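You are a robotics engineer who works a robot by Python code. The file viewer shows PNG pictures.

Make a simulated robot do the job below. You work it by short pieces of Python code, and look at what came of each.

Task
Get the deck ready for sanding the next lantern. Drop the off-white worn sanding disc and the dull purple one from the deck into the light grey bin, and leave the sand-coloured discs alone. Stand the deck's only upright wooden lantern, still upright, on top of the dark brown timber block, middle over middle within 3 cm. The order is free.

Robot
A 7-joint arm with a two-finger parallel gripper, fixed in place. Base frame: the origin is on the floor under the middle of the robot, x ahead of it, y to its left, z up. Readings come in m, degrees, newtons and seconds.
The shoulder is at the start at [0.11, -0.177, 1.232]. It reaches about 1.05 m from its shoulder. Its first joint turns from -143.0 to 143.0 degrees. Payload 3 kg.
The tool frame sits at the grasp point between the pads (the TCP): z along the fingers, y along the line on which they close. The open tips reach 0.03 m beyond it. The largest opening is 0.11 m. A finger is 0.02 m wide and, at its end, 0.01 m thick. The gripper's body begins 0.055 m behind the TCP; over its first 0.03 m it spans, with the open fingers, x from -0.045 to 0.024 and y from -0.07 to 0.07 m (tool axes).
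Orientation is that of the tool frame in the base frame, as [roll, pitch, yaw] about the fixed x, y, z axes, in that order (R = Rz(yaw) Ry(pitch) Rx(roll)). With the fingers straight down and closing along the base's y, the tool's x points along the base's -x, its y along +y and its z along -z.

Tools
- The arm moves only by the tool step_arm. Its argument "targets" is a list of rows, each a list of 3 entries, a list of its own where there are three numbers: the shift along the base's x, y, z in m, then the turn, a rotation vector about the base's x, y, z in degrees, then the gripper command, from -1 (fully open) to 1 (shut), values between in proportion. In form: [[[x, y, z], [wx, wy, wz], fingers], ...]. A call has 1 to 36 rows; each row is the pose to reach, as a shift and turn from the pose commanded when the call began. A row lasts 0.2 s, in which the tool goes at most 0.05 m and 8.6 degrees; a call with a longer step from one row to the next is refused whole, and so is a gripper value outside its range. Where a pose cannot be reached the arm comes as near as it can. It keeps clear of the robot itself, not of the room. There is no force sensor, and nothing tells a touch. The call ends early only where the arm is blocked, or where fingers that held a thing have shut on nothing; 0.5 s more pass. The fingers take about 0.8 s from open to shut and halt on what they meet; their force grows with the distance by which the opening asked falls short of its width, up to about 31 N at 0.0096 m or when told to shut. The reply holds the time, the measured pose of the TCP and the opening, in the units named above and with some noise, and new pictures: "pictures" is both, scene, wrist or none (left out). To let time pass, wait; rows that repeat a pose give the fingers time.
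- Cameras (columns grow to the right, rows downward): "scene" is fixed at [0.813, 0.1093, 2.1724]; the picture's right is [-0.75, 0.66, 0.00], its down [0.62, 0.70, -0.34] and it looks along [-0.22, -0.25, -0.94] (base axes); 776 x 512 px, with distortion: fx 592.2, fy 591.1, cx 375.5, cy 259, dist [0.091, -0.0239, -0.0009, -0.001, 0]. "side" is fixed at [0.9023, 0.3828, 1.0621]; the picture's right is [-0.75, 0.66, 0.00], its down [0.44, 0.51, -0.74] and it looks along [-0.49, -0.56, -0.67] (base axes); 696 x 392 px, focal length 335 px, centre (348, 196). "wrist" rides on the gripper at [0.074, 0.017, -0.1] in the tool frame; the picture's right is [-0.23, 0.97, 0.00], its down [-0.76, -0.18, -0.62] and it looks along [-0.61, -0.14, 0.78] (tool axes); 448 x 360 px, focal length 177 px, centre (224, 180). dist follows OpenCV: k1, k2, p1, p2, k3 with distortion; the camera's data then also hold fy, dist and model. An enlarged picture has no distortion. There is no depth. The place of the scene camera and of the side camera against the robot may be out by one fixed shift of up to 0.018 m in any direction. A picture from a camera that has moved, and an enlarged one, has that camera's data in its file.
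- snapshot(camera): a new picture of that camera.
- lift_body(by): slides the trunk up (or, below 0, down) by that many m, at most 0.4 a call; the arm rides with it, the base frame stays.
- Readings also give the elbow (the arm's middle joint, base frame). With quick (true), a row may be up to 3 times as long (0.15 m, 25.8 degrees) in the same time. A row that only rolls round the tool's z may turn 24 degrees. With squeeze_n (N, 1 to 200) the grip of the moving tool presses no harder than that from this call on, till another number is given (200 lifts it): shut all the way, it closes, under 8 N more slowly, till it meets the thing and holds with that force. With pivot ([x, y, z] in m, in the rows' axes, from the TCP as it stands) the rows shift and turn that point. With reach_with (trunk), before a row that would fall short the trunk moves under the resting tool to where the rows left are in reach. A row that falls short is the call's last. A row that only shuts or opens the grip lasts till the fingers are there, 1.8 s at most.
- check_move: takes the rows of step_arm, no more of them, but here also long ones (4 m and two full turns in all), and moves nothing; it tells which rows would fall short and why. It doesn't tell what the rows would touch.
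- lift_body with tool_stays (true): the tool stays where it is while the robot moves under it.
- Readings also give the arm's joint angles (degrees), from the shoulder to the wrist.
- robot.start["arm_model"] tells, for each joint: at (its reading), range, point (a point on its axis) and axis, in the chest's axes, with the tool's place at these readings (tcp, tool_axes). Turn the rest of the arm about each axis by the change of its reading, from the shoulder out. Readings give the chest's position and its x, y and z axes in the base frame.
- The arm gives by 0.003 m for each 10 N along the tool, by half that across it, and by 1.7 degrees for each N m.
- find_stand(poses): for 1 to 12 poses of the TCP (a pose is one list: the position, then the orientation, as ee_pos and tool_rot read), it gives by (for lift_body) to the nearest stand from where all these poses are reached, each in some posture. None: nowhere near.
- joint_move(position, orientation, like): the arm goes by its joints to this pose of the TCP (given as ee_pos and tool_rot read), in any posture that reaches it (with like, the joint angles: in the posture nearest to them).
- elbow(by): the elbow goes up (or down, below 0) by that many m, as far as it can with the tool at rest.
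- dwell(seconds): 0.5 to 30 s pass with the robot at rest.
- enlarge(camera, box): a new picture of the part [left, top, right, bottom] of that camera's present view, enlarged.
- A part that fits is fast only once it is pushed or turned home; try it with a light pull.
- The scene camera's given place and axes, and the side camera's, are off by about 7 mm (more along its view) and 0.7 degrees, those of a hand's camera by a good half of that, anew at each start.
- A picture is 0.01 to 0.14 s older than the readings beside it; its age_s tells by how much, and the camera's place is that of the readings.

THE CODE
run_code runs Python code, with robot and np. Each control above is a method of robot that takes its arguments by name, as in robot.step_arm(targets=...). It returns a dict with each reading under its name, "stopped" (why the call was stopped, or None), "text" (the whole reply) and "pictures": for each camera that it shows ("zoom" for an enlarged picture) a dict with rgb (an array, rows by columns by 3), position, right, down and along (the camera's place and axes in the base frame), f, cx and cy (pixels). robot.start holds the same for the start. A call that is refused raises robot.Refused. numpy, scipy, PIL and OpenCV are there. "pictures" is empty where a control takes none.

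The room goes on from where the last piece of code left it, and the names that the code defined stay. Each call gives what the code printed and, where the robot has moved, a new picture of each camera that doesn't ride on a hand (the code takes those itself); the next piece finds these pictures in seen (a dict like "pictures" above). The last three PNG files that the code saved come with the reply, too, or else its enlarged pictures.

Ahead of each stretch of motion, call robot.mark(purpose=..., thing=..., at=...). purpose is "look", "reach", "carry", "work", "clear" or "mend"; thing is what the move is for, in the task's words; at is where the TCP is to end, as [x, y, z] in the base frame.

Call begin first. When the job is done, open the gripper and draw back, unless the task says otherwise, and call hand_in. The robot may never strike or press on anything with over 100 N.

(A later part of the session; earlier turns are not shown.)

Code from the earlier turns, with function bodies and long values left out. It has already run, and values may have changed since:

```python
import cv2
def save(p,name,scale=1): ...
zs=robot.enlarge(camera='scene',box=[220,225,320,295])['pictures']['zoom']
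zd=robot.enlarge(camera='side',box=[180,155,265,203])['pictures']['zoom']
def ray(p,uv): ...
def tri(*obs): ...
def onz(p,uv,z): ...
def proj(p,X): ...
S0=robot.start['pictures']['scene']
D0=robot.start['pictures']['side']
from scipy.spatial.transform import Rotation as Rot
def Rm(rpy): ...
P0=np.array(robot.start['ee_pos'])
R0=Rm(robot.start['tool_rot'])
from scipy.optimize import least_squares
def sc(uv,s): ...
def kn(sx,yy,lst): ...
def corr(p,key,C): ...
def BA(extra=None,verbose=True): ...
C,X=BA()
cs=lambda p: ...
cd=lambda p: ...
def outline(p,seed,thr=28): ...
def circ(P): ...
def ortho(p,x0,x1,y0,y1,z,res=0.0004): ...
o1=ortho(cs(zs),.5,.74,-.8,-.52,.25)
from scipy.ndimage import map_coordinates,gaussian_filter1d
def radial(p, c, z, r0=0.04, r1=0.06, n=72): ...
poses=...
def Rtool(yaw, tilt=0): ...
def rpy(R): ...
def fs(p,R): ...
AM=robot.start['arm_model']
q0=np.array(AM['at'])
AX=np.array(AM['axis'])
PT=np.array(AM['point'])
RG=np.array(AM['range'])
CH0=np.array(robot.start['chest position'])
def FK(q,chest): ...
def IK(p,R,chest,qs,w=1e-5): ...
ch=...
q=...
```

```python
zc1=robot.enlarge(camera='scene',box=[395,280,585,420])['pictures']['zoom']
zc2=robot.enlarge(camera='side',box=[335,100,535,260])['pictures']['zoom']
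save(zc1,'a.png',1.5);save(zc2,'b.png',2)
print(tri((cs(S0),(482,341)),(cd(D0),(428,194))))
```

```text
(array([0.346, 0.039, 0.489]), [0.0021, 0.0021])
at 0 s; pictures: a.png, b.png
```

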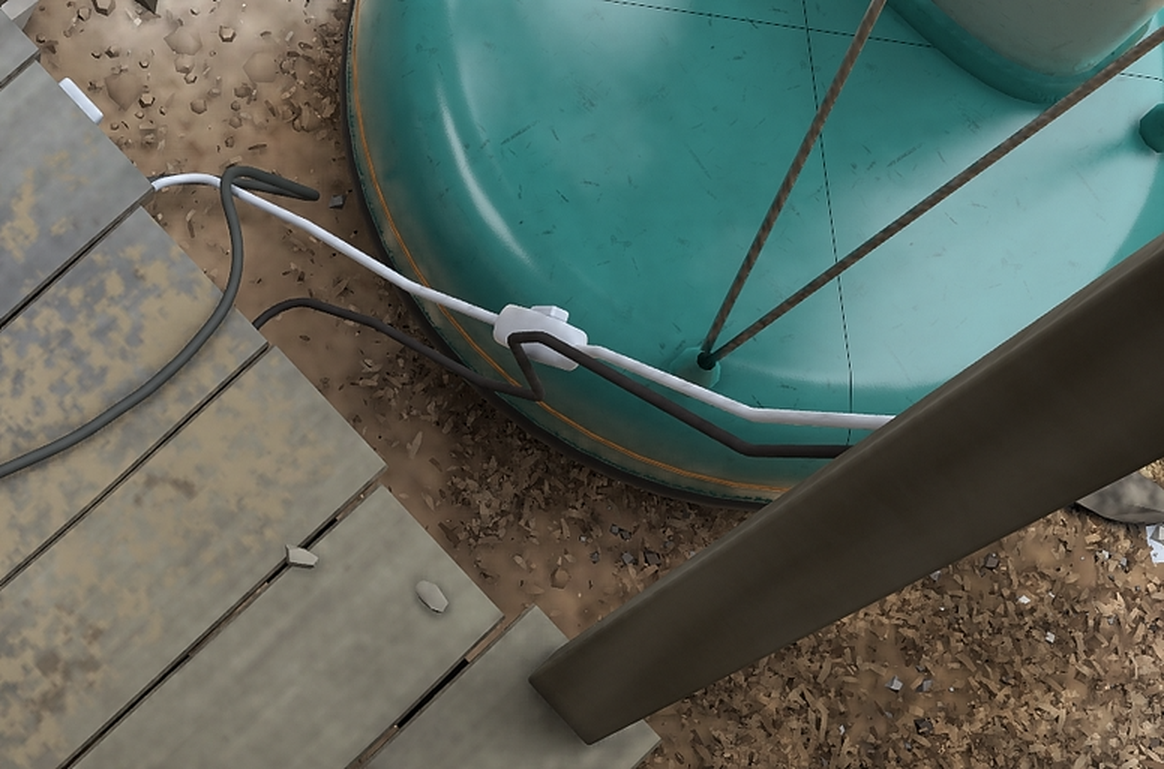

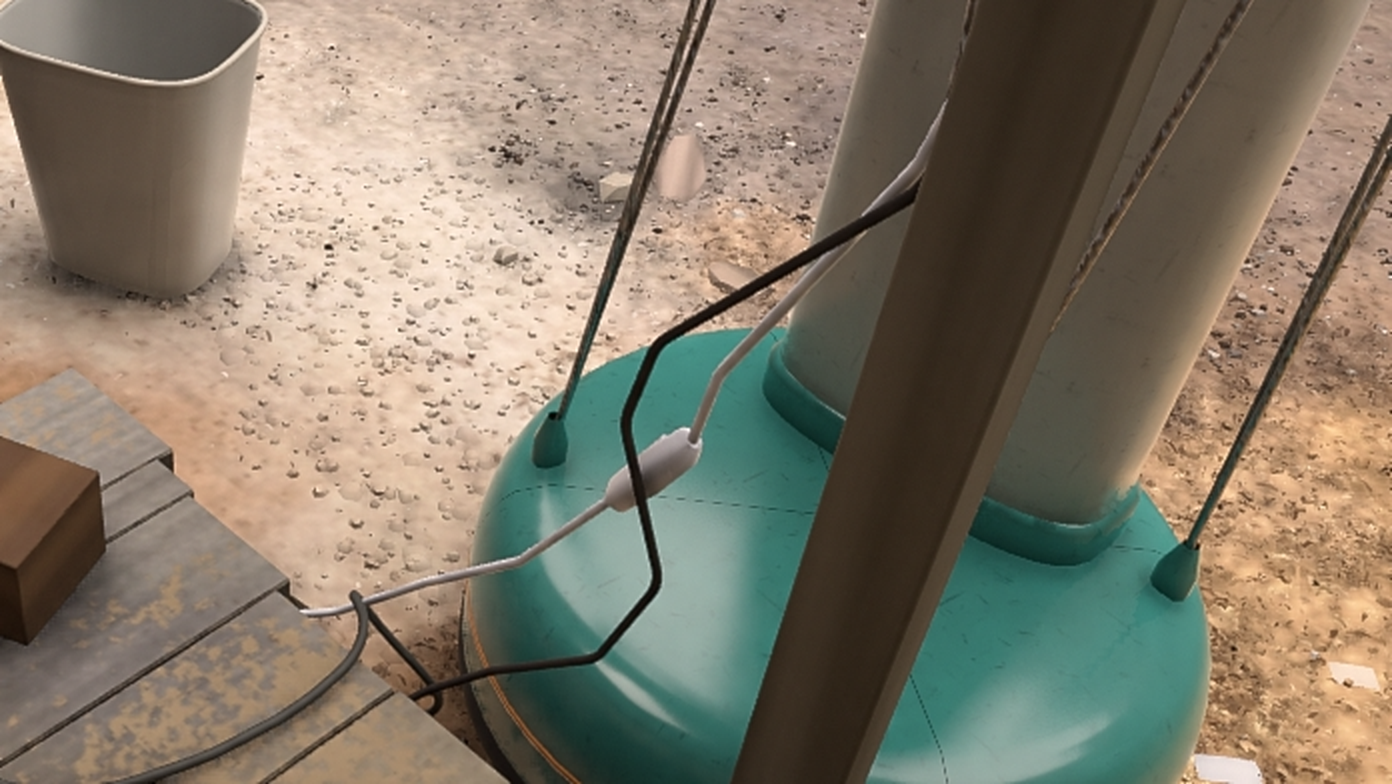

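```python
for n,a,b in [('sw0',(497,320),(608,502)),('sw1',(588,350),(693,440)),('w2',(598,352),(718,375)),('w3',(752,413),(915,168)),('w0',(415,290),(521,562)),('k1',(514,340),(627,418)),('k2',(540,336),(657,345)),('k3',(750,451),(880,213)),('k0',(538,397),(657,585))]:
    print(n,tri((cs(zc1),sc(a,1.5)),(cd(zc2),sc(b,2))))
for z in (.39,.42,.45,.5,.55,.6,.65,.7):
    print(z,[fs([.675,.1815,z],Rtool(-12.7,t)) for t in (0,15,30,45)])
for z in (.62,.66,.7,.75,.8,.85):
    print(z,robot.check_move(targets=[[[.25,.1,0.1],[0,0,0],-1],[[.406,.593,z-.606],[0,0,-12.7],-1]])['text'])
```

```text
sw0 (array([0.346, 0.013, 0.441]), [0.0004, 0.0004])
sw1 (array([0.343, 0.057, 0.514]), [0.0025, 0.0025])
w2 (array([0.354, 0.064, 0.566]), [0.0003, 0.0003])
w3 (array([0.366, 0.133, 0.717]), [0.0004, 0.0004])
w0 (array([ 0.346, -0.036,  0.357]), [0.0012, 0.0012])
k1 (array([0.37 , 0.03 , 0.526]), [0.0001, 0.0001])
k2 (array([0.373, 0.04 , 0.58 ]), [0.0006, 0.0006])
k3 (array([0.379, 0.138, 0.705]), [0.0074, 0.0074])
k0 (array([0.352, 0.057, 0.415]), [0.0007, 0.0007])
0.39 ['by: -0.5', 'by: -0.4', 'by: -0.4', 'by: -0.4']
0.42 ['by: -0.5', 'by: -0.4', 'by: -0.4', 'by: -0.3']
0.45 ['by: -0.5', 'by: -0.4', 'by: -0.3', 'by: -0.3']
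0.5 ['by: -0.4', 'by: -0.3', 'by: -0.3', 'by: -0.3']
0.55 ['by: -0.4', 'by: -0.3', 'by: -0.2', 'by: -0.2']
0.6 ['by: -0.3', 'by: -0.2', 'by: -0.2', 'by: -0.2']
0.65 ['by: -0.3', 'by: -0.2', 'by: -0.1', 'by: -0.1']
0.7 ['by: -0.2', 'by: -0.1', 'by: -0.1', 'by: -0.1']
0.62 would fall short: row 2 (row 2: the arm can't take that pose from this posture; short by 0.018 m and 0.0 degrees; the last pose is in reach with the trunk moved by -0.05 m; with reach_with the robot looks for a place from which the rows are in reach)
0.66 every row is in reach
0.7 every row is in reach
0.75 every row is in reach
0.8 would fall short: row 2 (row 2: joint 3, 6 at its end (1 is at the shoulder); short by 0.382 m and 9.0 degrees; another posture of the arm reaches the last pose; with reach_with the robot looks for a place from which the rows are in reach)
0.85 would fall short: row 2 (row 2: joint 3, 6 at its end (1 is at the shoulder); short by 0.44 m and 10.0 degrees; another posture of the arm reaches the last pose; with reach_with the robot looks for a place from which the rows are in reach)
at 0 s; pictures: scene, side
```

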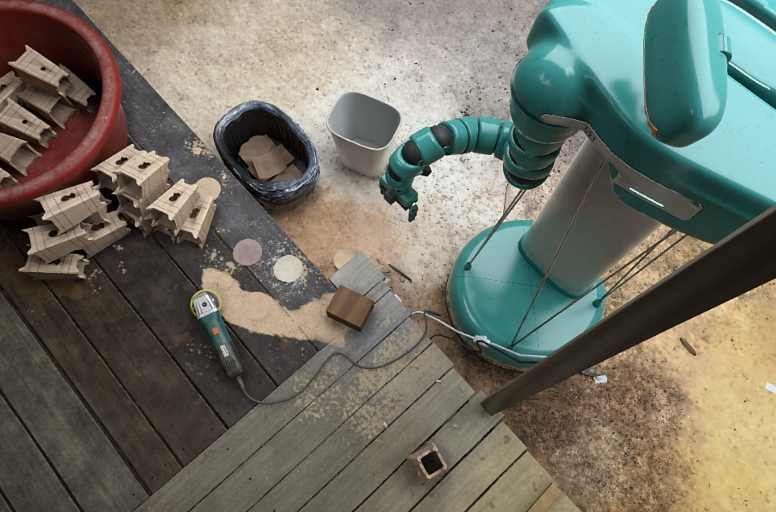

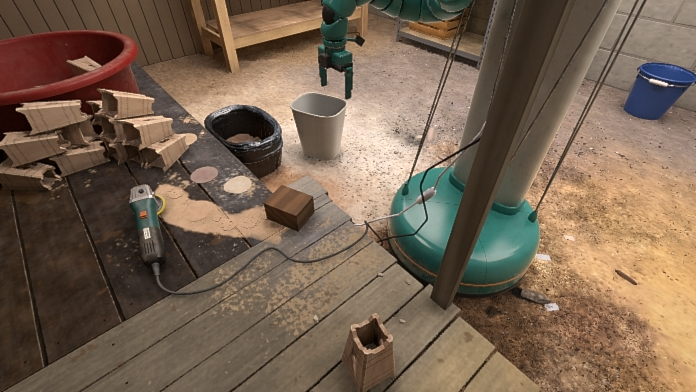

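```python
def cm(wps,P=None,R=None):
    P=cur['p'] if P is None else P;R=cur['R'] if R is None else R
    rows=[[list(map(float,np.array(p)-P)),list(map(float,np.degrees(Rot.from_matrix(r@R.T).as_rotvec()))),-1] for p,r in wps]
    return robot.check_move(targets=rows)['text']
cur={'p':P0.copy(),'R':R0.copy(),'g':-1}
for dz in (.3,.35,.4,.45,.5,.53):
    up=np.array([0,0,dz]);a=[([.598,-.59,.606],Rtool(-60)),(np.array([.598,-.59,.28])+up,Rtool(-60))]
    print(dz,'white',cm(a)[:110])
    print('   white up',cm(a+[(np.array([.598,-.59,.40])+up,Rtool(-60))])[:110])
    for t in (0,10):
        print('   purple',t,cm(a+[(np.array([.664,-.731,.279])+up,Rtool(-45,t))])[:120])
    print('   bin',cm(a+[(np.array([.598,-.59,.38])+up,Rtool(-60)),(np.array([.33,-.78,.42])+up,Rtool(-75)),(np.array([.026,-.847,.36])+up,Rtool(-100))])[:120])
```

```text
0.3 white every row is in reach
   white up every row is in reach
   purple 0 would fall short: row 3 (row 3: the arm can't take that pose from this posture; short by 0.158 m and 15.0 degrees; no cl
   purple 10 would fall short: row 3 (row 3: the arm can't take that pose from this posture; short by 0.158 m and 19.0 degrees; no cl
   bin would fall short: row 5 (row 5: the arm can't take that pose from this posture; short by 0.012 m and 1.0 degrees; the la
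0.35 white every row is in reach
   white up every row is in reach
   purple 0 would fall short: row 3 (row 3: the arm can't take that pose from this posture; short by 0.136 m and 13.0 degrees; no cl
   purple 10 would fall short: row 3 (row 3: the arm can't take that pose from this posture; short by 0.127 m and 15.0 degrees; no cl
   bin every row is in reach
0.4 white every row is in reach
   white up every row is in reach
   purple 0 would fall short: row 3 (row 3: the arm can't take that pose from this posture; short by 0.118 m and 12.0 degrees; no cl
   purple 10 would fall short: row 3 (row 3: the arm can't take that pose from this posture; short by 0.103 m and 12.0 degrees; no cl
   bin every row is in reach
0.45 white every row is in reach
   white up every row is in reach
   purple 0 would fall short: row 3 (row 3: the arm can't take that pose from this posture; short by 0.105 m and 11.0 degrees; no cl
   purple 10 would fall short: row 3 (row 3: the arm can't take that pose from this posture; short by 0.085 m and 10.0 degrees; no cl
   bin every row is in reach
0.5 white every row is in reach
   white up every row is in reach
   purple 0 would fall short: row 3 (row 3: the arm can't take that pose from this posture; short by 0.096 m and 10.0 degrees; no cl
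   purple 10 would fall short: row 3 (row 3: the arm can't take that pose from this posture; short by 0.071 m and 9.0 degrees; no cle
   bin every row is in reach
0.53 white every row is in reach
   white up every row is in reach
   purple 0 would fall short: row 3 (row 3: the arm can't take that pose from this posture; short by 0.092 m and 9.0 degrees; no cle
   purple 10 would fall short: row 3 (row 3: the arm can't take that pose from this posture; short by 0.067 m and 8.0 degrees; no cle
   bin every row is in reach
at 0 s; pictures: scene, side
```

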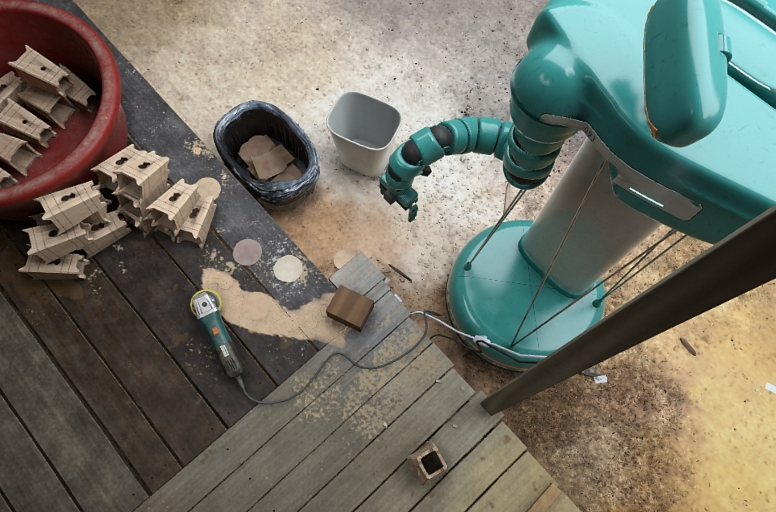

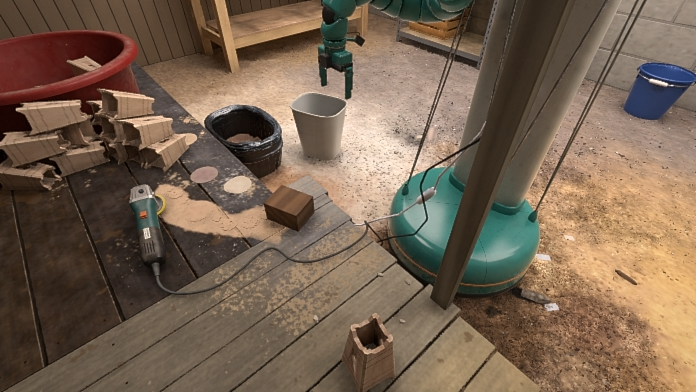

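```python
from scipy.spatial.transform import Slerp
from scipy.interpolate import PchipInterpolator
LOG=[robot.start]
def show(r):
    LOG.append(r)
    print('t',r['t'],'pos',r['ee_pos'],'rot',r['tool_rot'],'w',r['width'],'stopped',r['stopped']);print('  q',r['joint angles'],'elbow',r['elbow'],'trunk',r['trunk travel left (down, up)'],'| cmd',np.round(cur['p'],4))
def plan(wps,v=.04,w=7.,ease=True):
    # wps: list of (p,R,g); smooth path through them
    Ps=np.array([cur['p']]+[np.array(a[0],float) for a in wps]);Rs=Rot.from_matrix([cur['R']]+[a[1] for a in wps]);G=np.array([cur['g']]+[a[2] for a in wps],float)
    d=[max(np.linalg.norm(Ps[i+1]-Ps[i])/v,np.degrees((Rs[i+1]*Rs[i].inv()).magnitude())/w,.05) for i in range(len(wps))]
    s=np.r_[0,np.cumsum(d)];f=PchipInterpolator(s,Ps);sl=Slerp(s,Rs)
    n=int(np.ceil(s[-1]))+(1 if ease else 0)
    while True:
        st=np.ones(n)
        if ease and n>2: st[0]=st[-1]=.5
        ss=np.minimum(np.cumsum(st)/st.sum()*s[-1],s[-1])
        out=[(f(x),sl(x).as_matrix(),float(np.interp(x,s,G))) for x in ss]
        pp=np.array([cur['p']]+[o[0] for o in out])
        if np.linalg.norm(np.diff(pp,axis=0),axis=1).max()<.048: return out
        n+=1
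def rows_of(seq):
    return [[[float(a) for a in p-cur['p']],[float(a) for a in np.degrees(Rot.from_matrix(R@cur['R'].T).as_rotvec())],float(g)] for p,R,g in seq]
def run(seq,check=True,**kw):
    rows=rows_of(seq)
    if check:
        t=robot.check_move(targets=rows)['text']
        if 'every row' not in t: print('NOT RUN',t);return None
    r=robot.step_arm(targets=rows,**kw)
    cur.update(p=np.array(seq[-1][0]),R=seq[-1][1],g=seq[-1][2])
    show(r)
    if r['stopped']: print(r['text'])
    return r
def go(wps,v=.04,w=7.,**kw): return run(plan(wps,v,w),**kw)
cur={'p':P0.copy(),'R':R0.copy(),'g':-1}
robot.mark(purpose='reach',thing='off-white worn sanding disc',at=[.598,-.590,.281])
r=go([([.596,-.588,.61],Rtool(-60),-1)])
if r and not r['stopped']:
    r=robot.lift_body(by=-.25);cur['p'][2]-=.25;show(r)
    wa=robot.snapshot(camera='wrist')['pictures']['wrist'];wa['Rt']=Rm(r['tool_rot']);save(wa,'a.png',2)
```

```text
t 3.6 pos [0.596, -0.5875, 0.6098] rot [-179.7, -0.1, 120.0] w 0.1098 stopped None
  q [17.4, 22.4, 14.6, 2.9, 10.6, -27.3, 13.6] elbow [0.4553, -0.4365, 0.9232] trunk [-0.539, 0.351] | cmd [ 0.596 -0.588  0.61 ]
t 7.5 pos [0.595, -0.5865, 0.362] rot [-179.7, -0.1, 120.0] w 0.1098 stopped None
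  q [17.8, 22.3, 14.4, 3.2, 10.7, -27.5, 13.8] elbow [0.4538, -0.4381, 0.67] trunk [-0.289, 0.601] | cmd [ 0.596 -0.588  0.36 ]
at 8 s; pictures: scene, side, a.png
```

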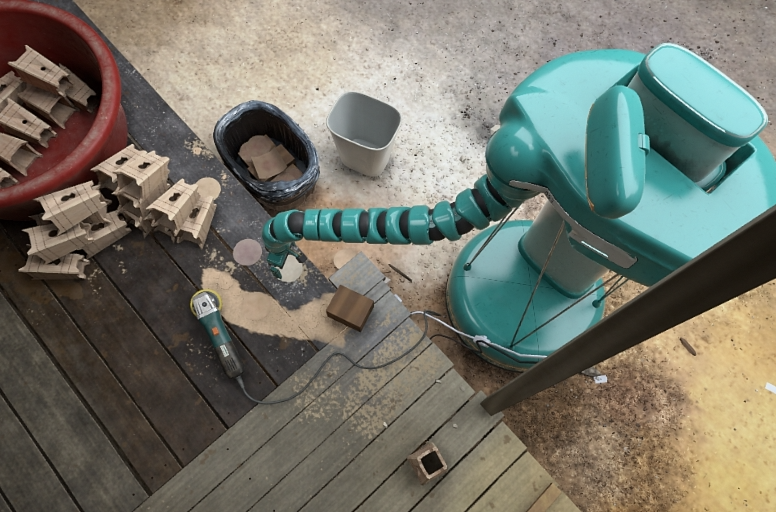

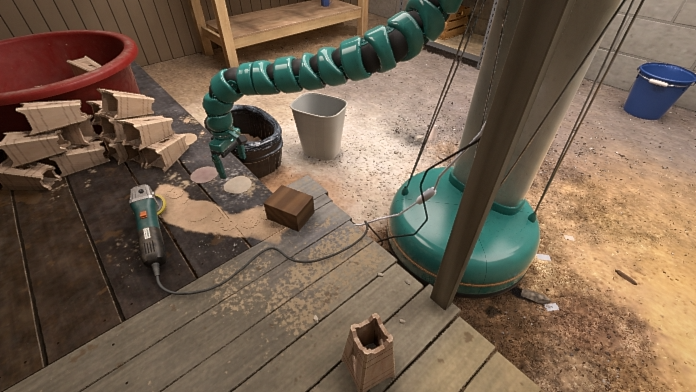

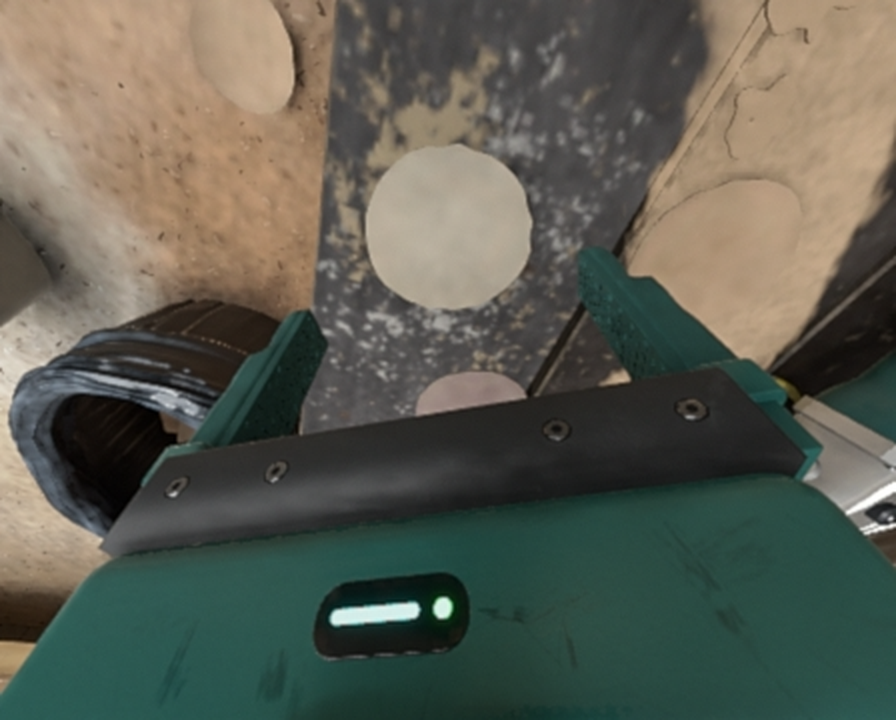

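```python
def wz(box):
    z=robot.enlarge(camera='wrist',box=box)['pictures']['zoom'];z['Rt']=Rm(LOG[-1]['tool_rot']);return z
cw=lambda p:corr(p,'w',C)
wa2=wz([130,30,330,210])
print(wa['position'],wa2['position'],wa['along'],wa2['along'])
o3=ortho(cw(wa2),.5,.74,-.8,-.52,.25)
save(np.hstack([o1,o3]),'a.png')
def match(oa,ob,pts,h=30,m=25):
    ga=cv2.cvtColor(oa,cv2.COLOR_RGB2GRAY);gb=cv2.cvtColor(ob,cv2.COLOR_RGB2GRAY);out=[]
    for r_,c_ in pts:
        if r_-h-m<0 or c_-h-m<0 or r_+h+m>ga.shape[0] or c_+h+m>ga.shape[1]: continue
        T=ga[r_-h:r_+h,c_-h:c_+h];S=gb[r_-h-m:r_+h+m,c_-h-m:c_+h+m]
        if S.min()==0 or T.min()==0: continue
        M=cv2.matchTemplate(S,T,cv2.TM_CCOEFF_NORMED);_,mx,_,l=cv2.minMaxLoc(M)
        out.append((r_,c_,l[1]-m,l[0]-m,round(mx,2)))
    return out
pts=[(r_,c_) for r_ in range(90,480,45) for c_ in range(200,660,45) if np.hypot(r_-245,c_-523)>165 and np.hypot(r_-410,c_-173)>165]
M=[m for m in match(o1,o3,pts) if m[4]>.75];print(M)
```

```text
[ 0.575 -0.514  0.462] [ 0.575 -0.514  0.462] [ 0.175 -0.598 -0.782] [ 0.175 -0.598 -0.782]
[(90, 290, 1, 7, 0.77), (90, 335, 0, 6, 0.92), (90, 380, -1, 6, 0.99), (90, 425, -1, 6, 0.99), (90, 605, 0, 5, 0.99), (135, 200, -1, 7, 0.98), (135, 245, -1, 7, 0.99), (135, 290, -1, 6, 0.99), (135, 335, -1, 6, 1.0), (135, 380, -1, 6, 1.0), (180, 200, -2, 7, 0.99), (180, 245, -2, 7, 0.99), (180, 290, -1, 7, 0.99), (180, 335, -1, 6, 0.99), (225, 200, -2, 7, 1.0), (225, 245, -2, 7, 1.0), (225, 290, -2, 7, 0.97), (225, 335, -1, 7, 0.99), (270, 290, -2, 7, 0.99), (270, 335, -2, 7, 0.99), (315, 335, -2, 7, 0.99), (360, 335, -3, 7, 0.99), (360, 380, -2, 7, 0.99), (405, 380, -3, 7, 0.99), (405, 425, -3, 7, 0.99), (405, 470, -3, 6, 0.99), (405, 605, -3, 5, 0.99), (450, 335, -3, 7, 0.99), (450, 380, -3, 7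, 0.99), (450, 425, -3, 7, 0.97), (450, 470, -3, 6, 0.98), (450, 515, -3, 6, 0.98), (450, 560, -3, 6, 0.96)]
at 8 s; pictures: a.png
```

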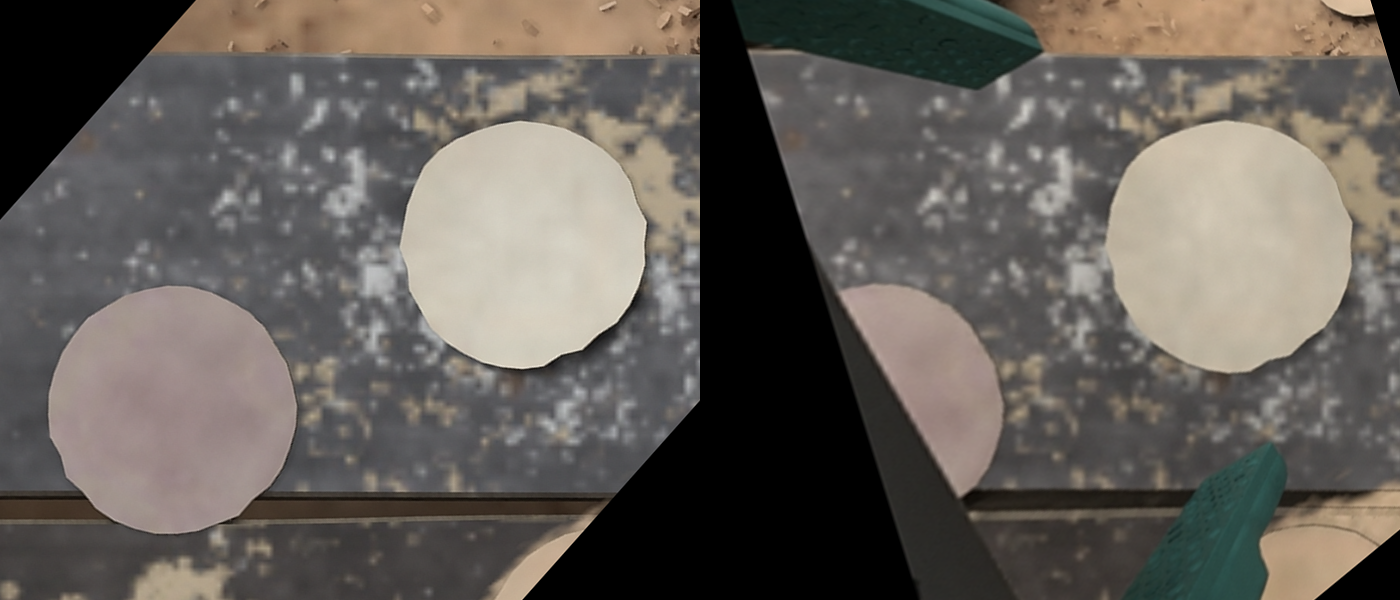

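```python
r=robot.lift_body(by=-.28,tool_stays=True);show(r)
cur['p']=np.array(r['ee_pos']);cur['R']=Rm(r['tool_rot'])
print(r['text'])
print(cm([([.598,-.588,.281],Rtool(-60))]))
for t in (15,18,20,22,24,26,28,30):
    R=Rtool(-45,t);p=np.array([.6635,-.729,.2487])-R@[0.01,0,.03]
    print(t,cm([(p+[0,0,.03],R),(p,R)])[:140])
```

```text
t 12.4 pos [0.5961, -0.5863, 0.3614] rot [-179.7, -0.1, 120.0] w 0.1098 stopped None
  q [-0.5, 29.0, 27.6, 7.6, 2.4, -39.5, 6.4] elbow [0.4637, -0.4116, 0.5635] trunk [-0.009, 0.881] | cmd [ 0.596 -0.588  0.36 ]
t: 12.4
ee_pos: [0.5961, -0.5863, 0.3614]
tool_rot: [-179.7, -0.1, 120.0]
width: 0.1098
joint angles: [-0.5, 29.0, 27.6, 7.6, 2.4, -39.5, 6.4]
elbow: [0.4637, -0.4116, 0.5635]
trunk travel left (down, up): [-0.009, 0.881]
chest position: [0.0028, -0.0017, 0.6166]
chest axes: [[1.0, 0.0, -0.0019], [0.0, 1.0, 0.0025], [0.0019, -0.0025, 1.0]]
every row is in reach
15 would fall short: row 1, 2 (row 1: the arm can't take that pose from this posture; short by 0.042 m and 5.0 degrees; no clear posture reache
18 would fall short: row 1, 2 (row 1: the arm can't take that pose from this posture; short by 0.02 m and 3.0 degrees; no clear posture reaches
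20 would fall short: row 2 (row 2: the arm can't take that pose from this posture; short by 0.02 m and 0.0 degrees; no clear posture reaches th
22 every row is in reach
24 every row is in reach
26 every row is in reach
28 every row is in reach
30 every row is in reach
at 12 s; pictures: scene, side
```

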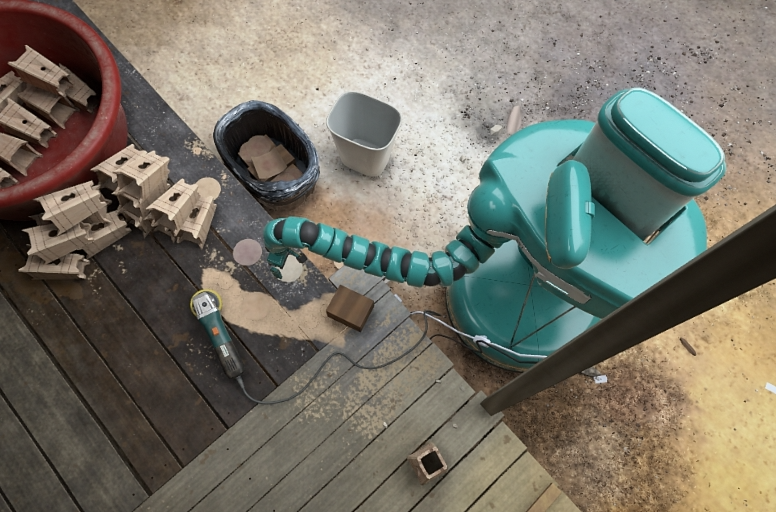

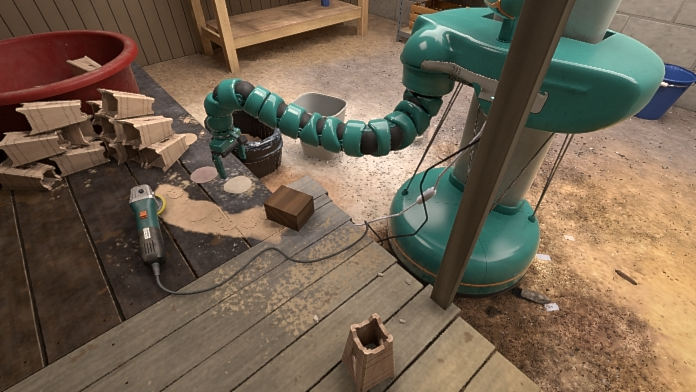

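```python
r=go([([.598,-.588,.293],Rtool(-60),-1)],v=.025)
wb=wz([120,50,330,220]);save(wb,'a.png',2)
def tipsview(p,z,half=.08,res=.0002,name='b.png'):
    r=LOG[-1];P=np.array(r['ee_pos']);R=Rm(r['tool_rot']);c=P+R@[0,0,.03]
    o=ortho(cw(p),c[0]-half,c[0]+half,c[1]-half,c[1]+half,z,res).copy()
    for s in(-1,1):
        q=[P+R@[a,s*(r['width']/2+b),.03] for a,b in((-.01,0),(.01,0),(.01,.01),(-.01,.01))]
        cv2.polylines(o,[np.array([[(x[1]-c[1]+half)/res,(x[0]-c[0]+half)/res] for x in q],np.int32)],True,(255,0,0),1)
    save(o,name);return o
tipsview(wb,.256)
for z in (.247,.248,.249,.25):
    oa=ortho(cw(wa2),.5,.74,-.8,-.52,z);ob=ortho(cw(wb),.5,.74,-.8,-.52,z)
    print(z,[m for m in match(oa,ob,[(100,620),(90,420),(405,605),(420,520),(180,350),(400,440)],h=22,m=15) if m[4]>.7])
```

```text
t 13.8 pos [0.5972, -0.5888, 0.2928] rot [-179.9, 0.0, 120.0] w 0.1098 stopped None
  q [-3.8, 30.1, 29.4, 2.8, -0.3, -33.7, 5.0] elbow [0.4708, -0.4072, 0.5445] trunk [-0.009, 0.881] | cmd [ 0.598 -0.588  0.293]
0.247 [(420, 520, -1, 0, 0.94), (180, 350, -1, 0, 1.0), (400, 440, -1, 1, 0.99)]
0.248 [(420, 520, -2, 1, 0.95), (180, 350, 0, 1, 1.0), (400, 440, -2, 1, 0.99)]
0.249 [(420, 520, -2, 1, 0.95), (180, 350, 0, 2, 1.0), (400, 440, -2, 2, 0.99)]
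0.25 [(420, 520, -3, 2, 0.95), (180, 350, 0, 3, 0.99), (400, 440, -3, 3, 0.99)]
at 14 s; pictures: scene, side, a.png, b.png
```

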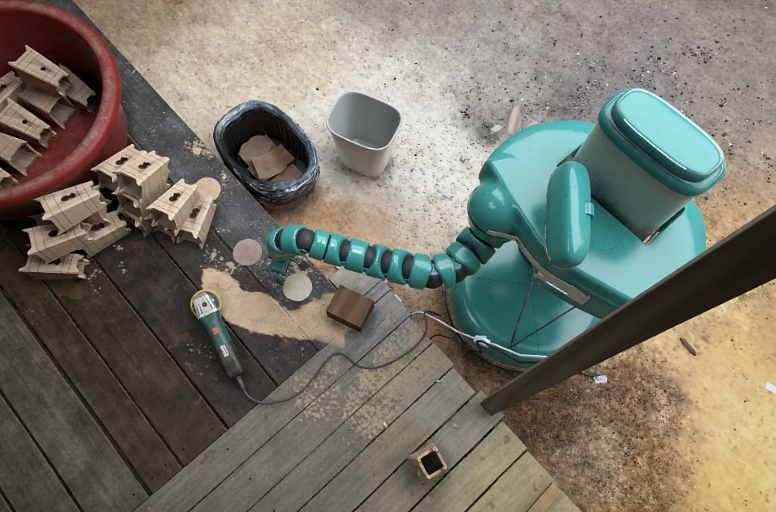

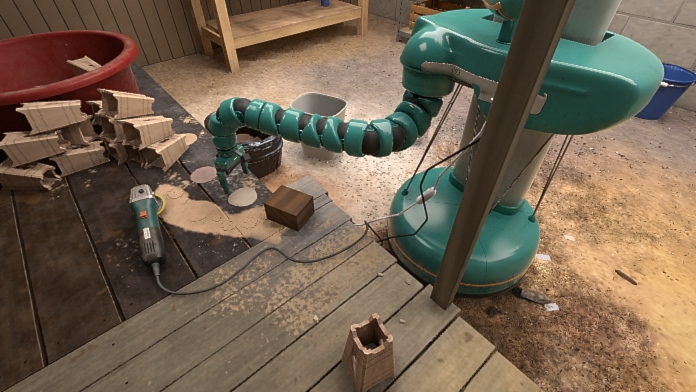

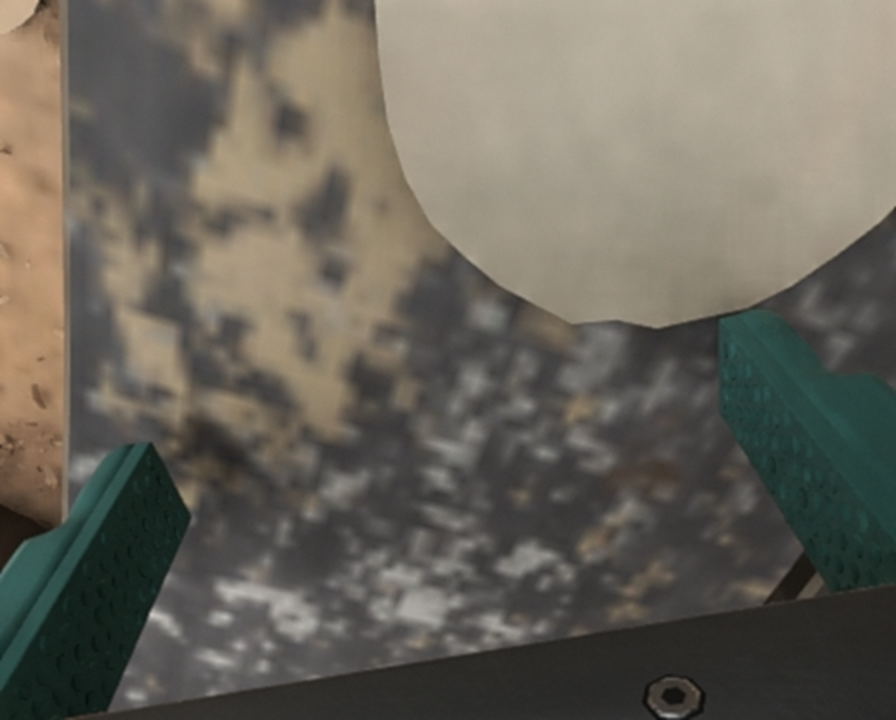

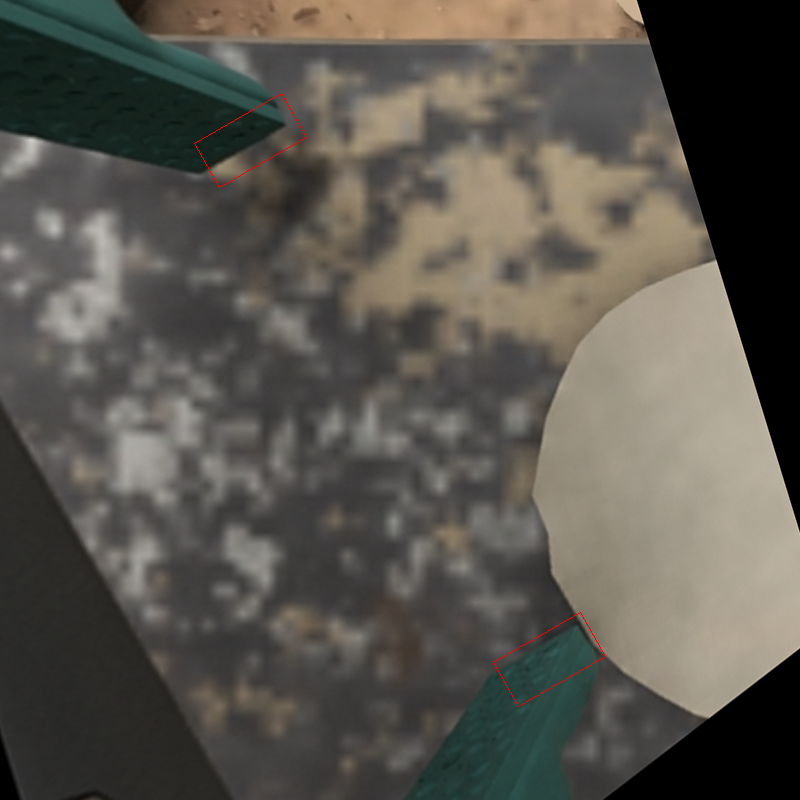

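```python
zs3=robot.enlarge(camera='scene',box=[225,232,335,312])['pictures']['zoom']
zd3=robot.enlarge(camera='side',box=[185,160,280,215])['pictures']['zoom']
wc=wz([170,0,400,180])
B=(.52,.74,-.64,-.42)
a=ortho(cs(zs3),*B,.25);b=ortho(cd(zd3),*B,.25);c_=ortho(cw(wc),*B,.2485)
save(np.hstack([a,b,c_]),'a.png');save(zd3,'b.png');save(zs3,'c.png')
```

```text
at 14 s; pictures: a.png, b.png, c.png
```

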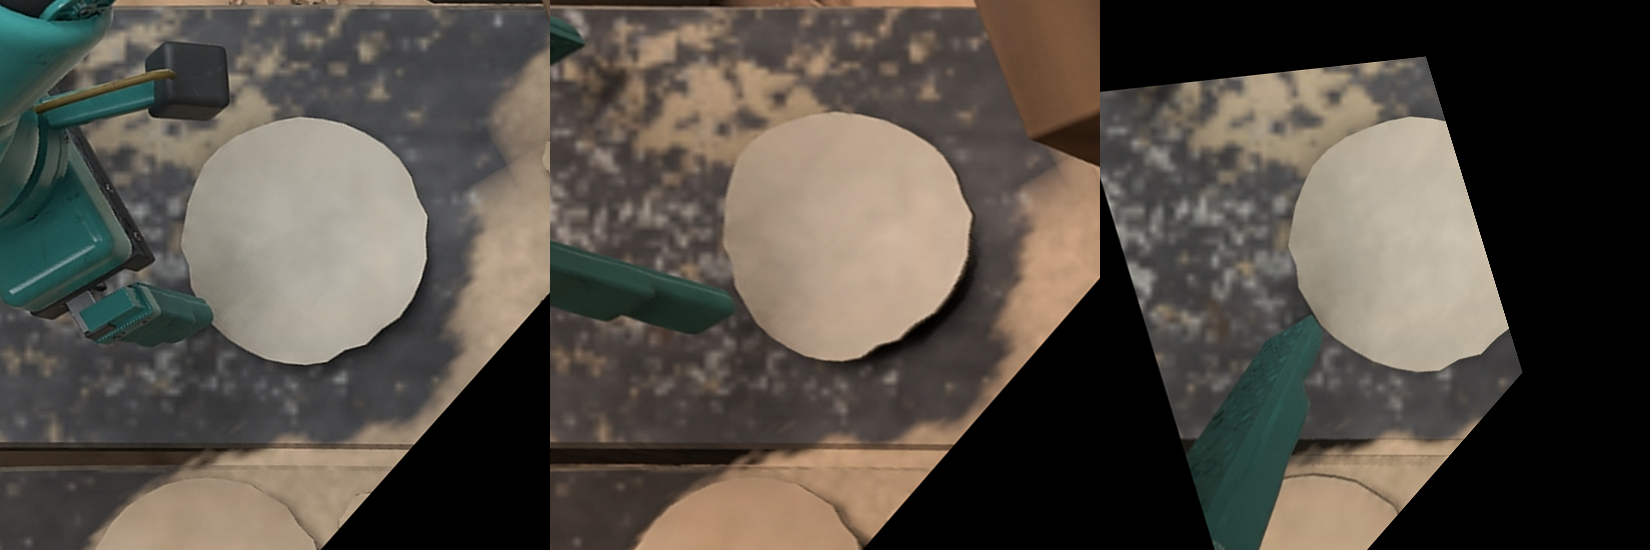

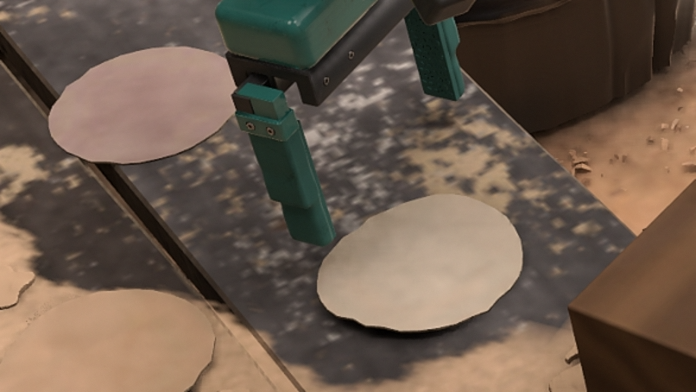

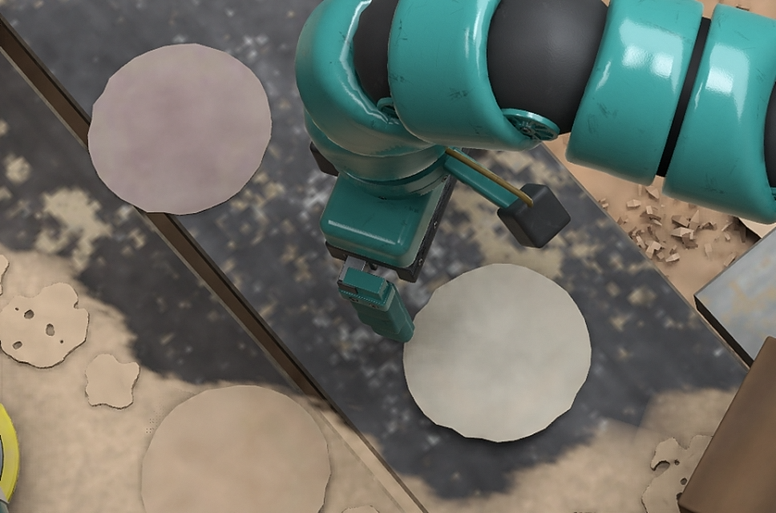

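```python
robot.mark(purpose='reach',thing='off-white worn sanding disc',at=[.6165,-.515,.280])
R=Rtool(-60)
r=go([([.603,-.568,.301],R,-1),([.614,-.527,.301],R,-1),([.617,-.5145,.293],R,-1)],v=.025)
wb=wz([120,50,330,220]);save(wb,'a.png',2);tipsview(wb,.255);
```

```text
t 15.5 pos [0.6168, -0.5148, 0.2916] rot [-179.9, 0.1, 120.0] w 0.1098 stopped None
  q [-20.7, 31.7, 36.1, 1.3, -4.9, -32.2, 8.1] elbow [0.4798, -0.3425, 0.5593] trunk [-0.009, 0.881] | cmd [ 0.617 -0.514  0.293]
at 15 s; pictures: scene, side, a.png, b.png
```

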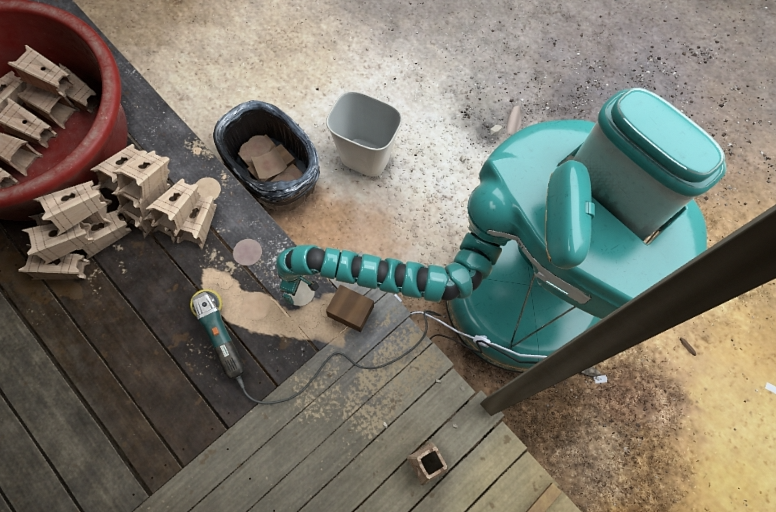

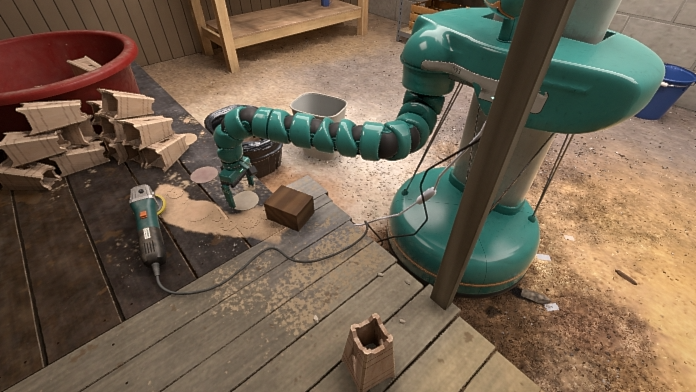

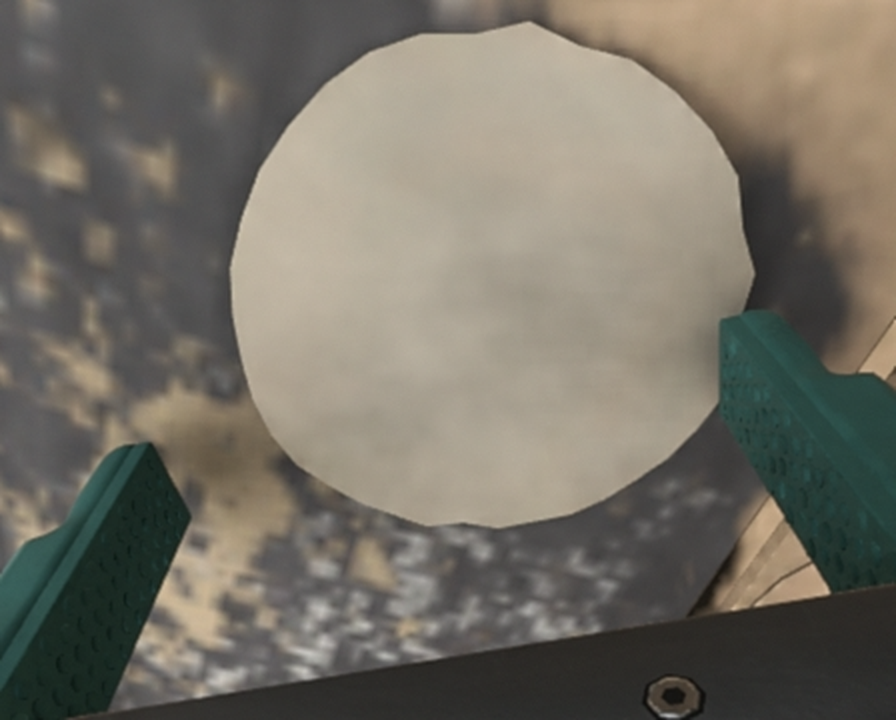

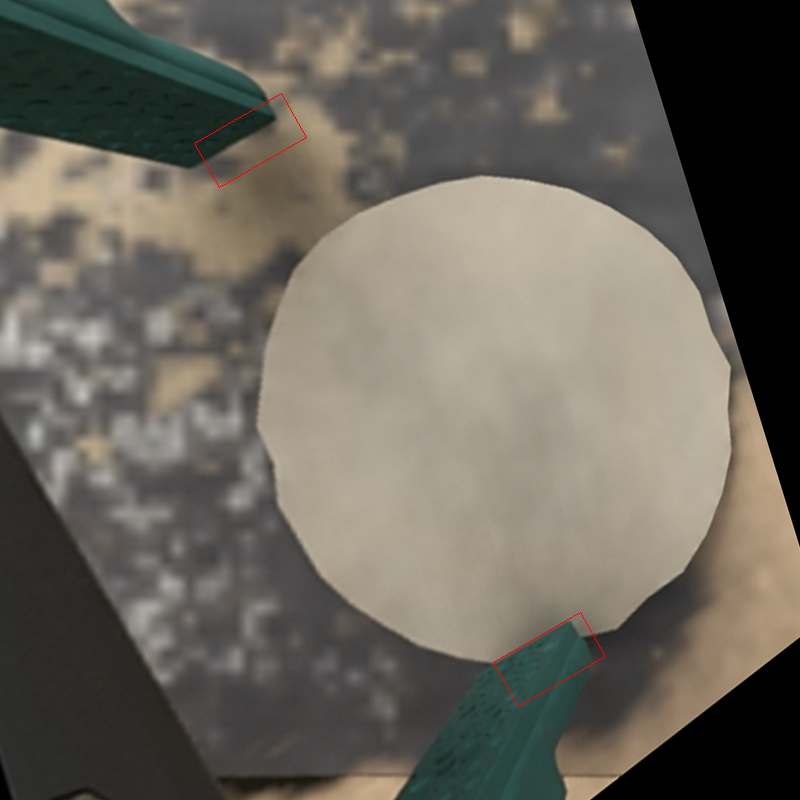

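```python
def disc_c(p,c,z):
    c=np.array(c,float)
    for _ in range(3):
        rr=radial(p,c,z,r0=.03,r1=.065,n=48);an=np.arange(48)*2*np.pi/48
        P=c+np.c_[rr*np.cos(an),rr*np.sin(an)]
        s=least_squares(lambda x:np.linalg.norm(P-x,axis=1)-.0493,c,loss='cauchy',f_scale=.001);c=s.x
    return c,float(np.mean(np.abs(s.fun)<.002))
np.set_printoptions(precision=4)
za=robot.enlarge(camera='side',box=[185,160,280,215])['pictures']['zoom']
r=robot.dwell(seconds=.6);show(r)
zb_=robot.enlarge(camera='side',box=[185,160,280,215])['pictures']['zoom']
wb2=wz([120,50,330,220]);tipsview(wb2,.255)
save(np.vstack([za['rgb'],zb_['rgb']]),'a.png')
```

```text
t 16.1 pos [0.617, -0.5143, 0.2916] rot [-179.9, 0.0, 120.0] w 0.1098 stopped None
  q [-20.7, 31.7, 36.0, 1.3, -4.9, -32.2, 8.1] elbow [0.4811, -0.3409, 0.5578] trunk [-0.009, 0.881] | cmd [ 0.617  -0.5145  0.293 ]
at 16 s; pictures: scene, side, b.png, a.png
```

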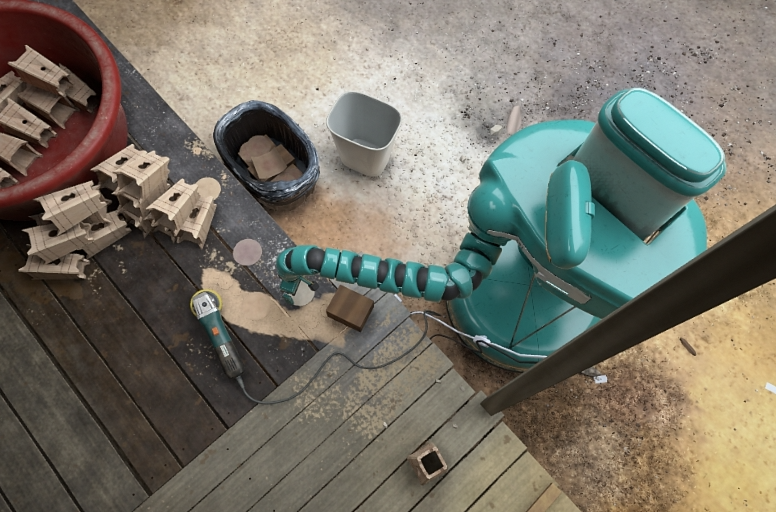

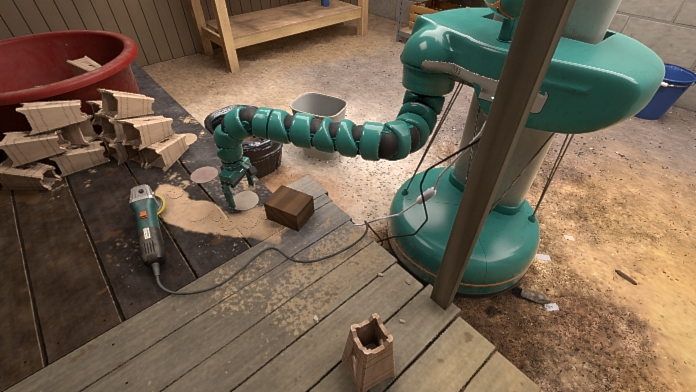

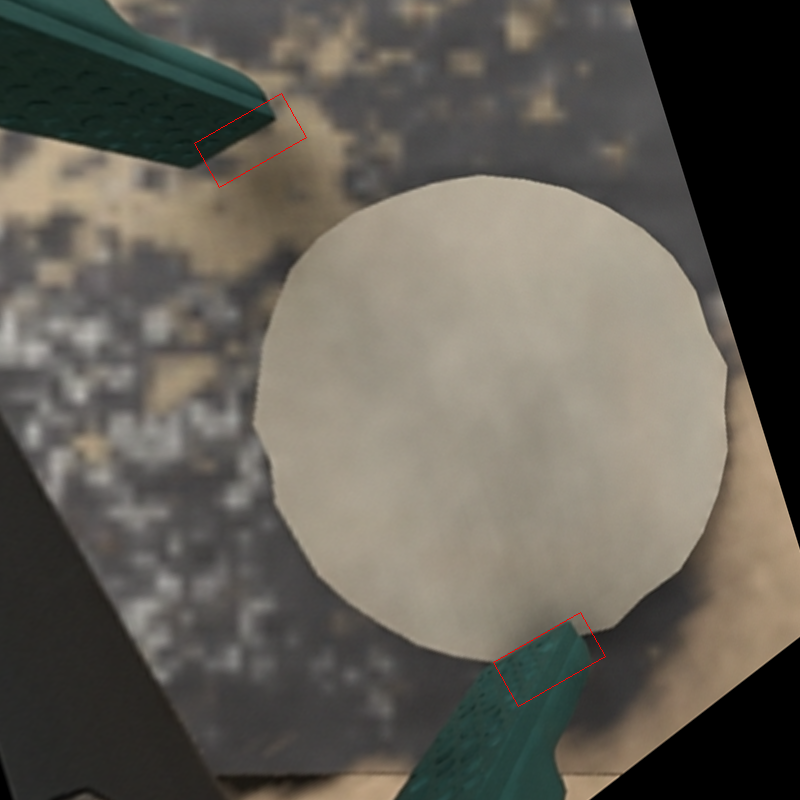

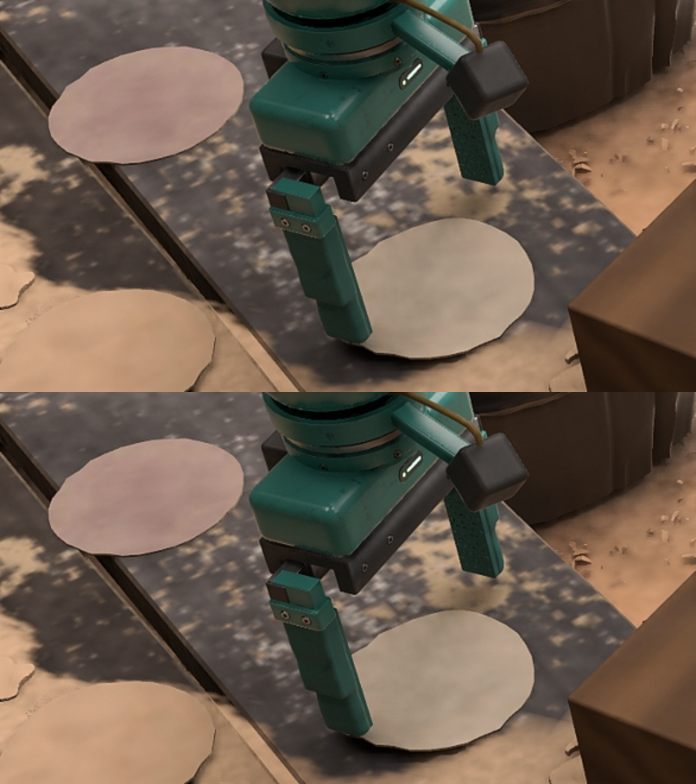

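```python
robot.mark(purpose='reach',thing='off-white worn sanding disc',at=[.621,-.4975,.281])
R=Rtool(-60)
seq=[(np.array(p),R,-1) for p in ([.619,-.506,.293],[.621,-.4985,.2925],[.621,-.4975,.288],[.621,-.4975,.282])]
r=run(seq)
wb=wz([120,50,330,220]);save(wb,'a.png',2);tipsview(wb,.256);
za=robot.enlarge(camera='side',box=[205,170,285,220])['pictures']['zoom'];save(za,'c.png',1.5)
```

```text
t 18.1 pos [0.6202, -0.5001, 0.2811] rot [180.0, -0.1, 120.0] w 0.1098 stopped None
  q [-19.1, 23.4, 35.9, 7.9, 20.6, -37.9, 16.9] elbow [0.4622, -0.3489, 0.4988] trunk [-0.009, 0.881] | cmd [ 0.621  -0.4975  0.282 ]
at 18 s; pictures: scene, side, a.png, b.png, c.png
```

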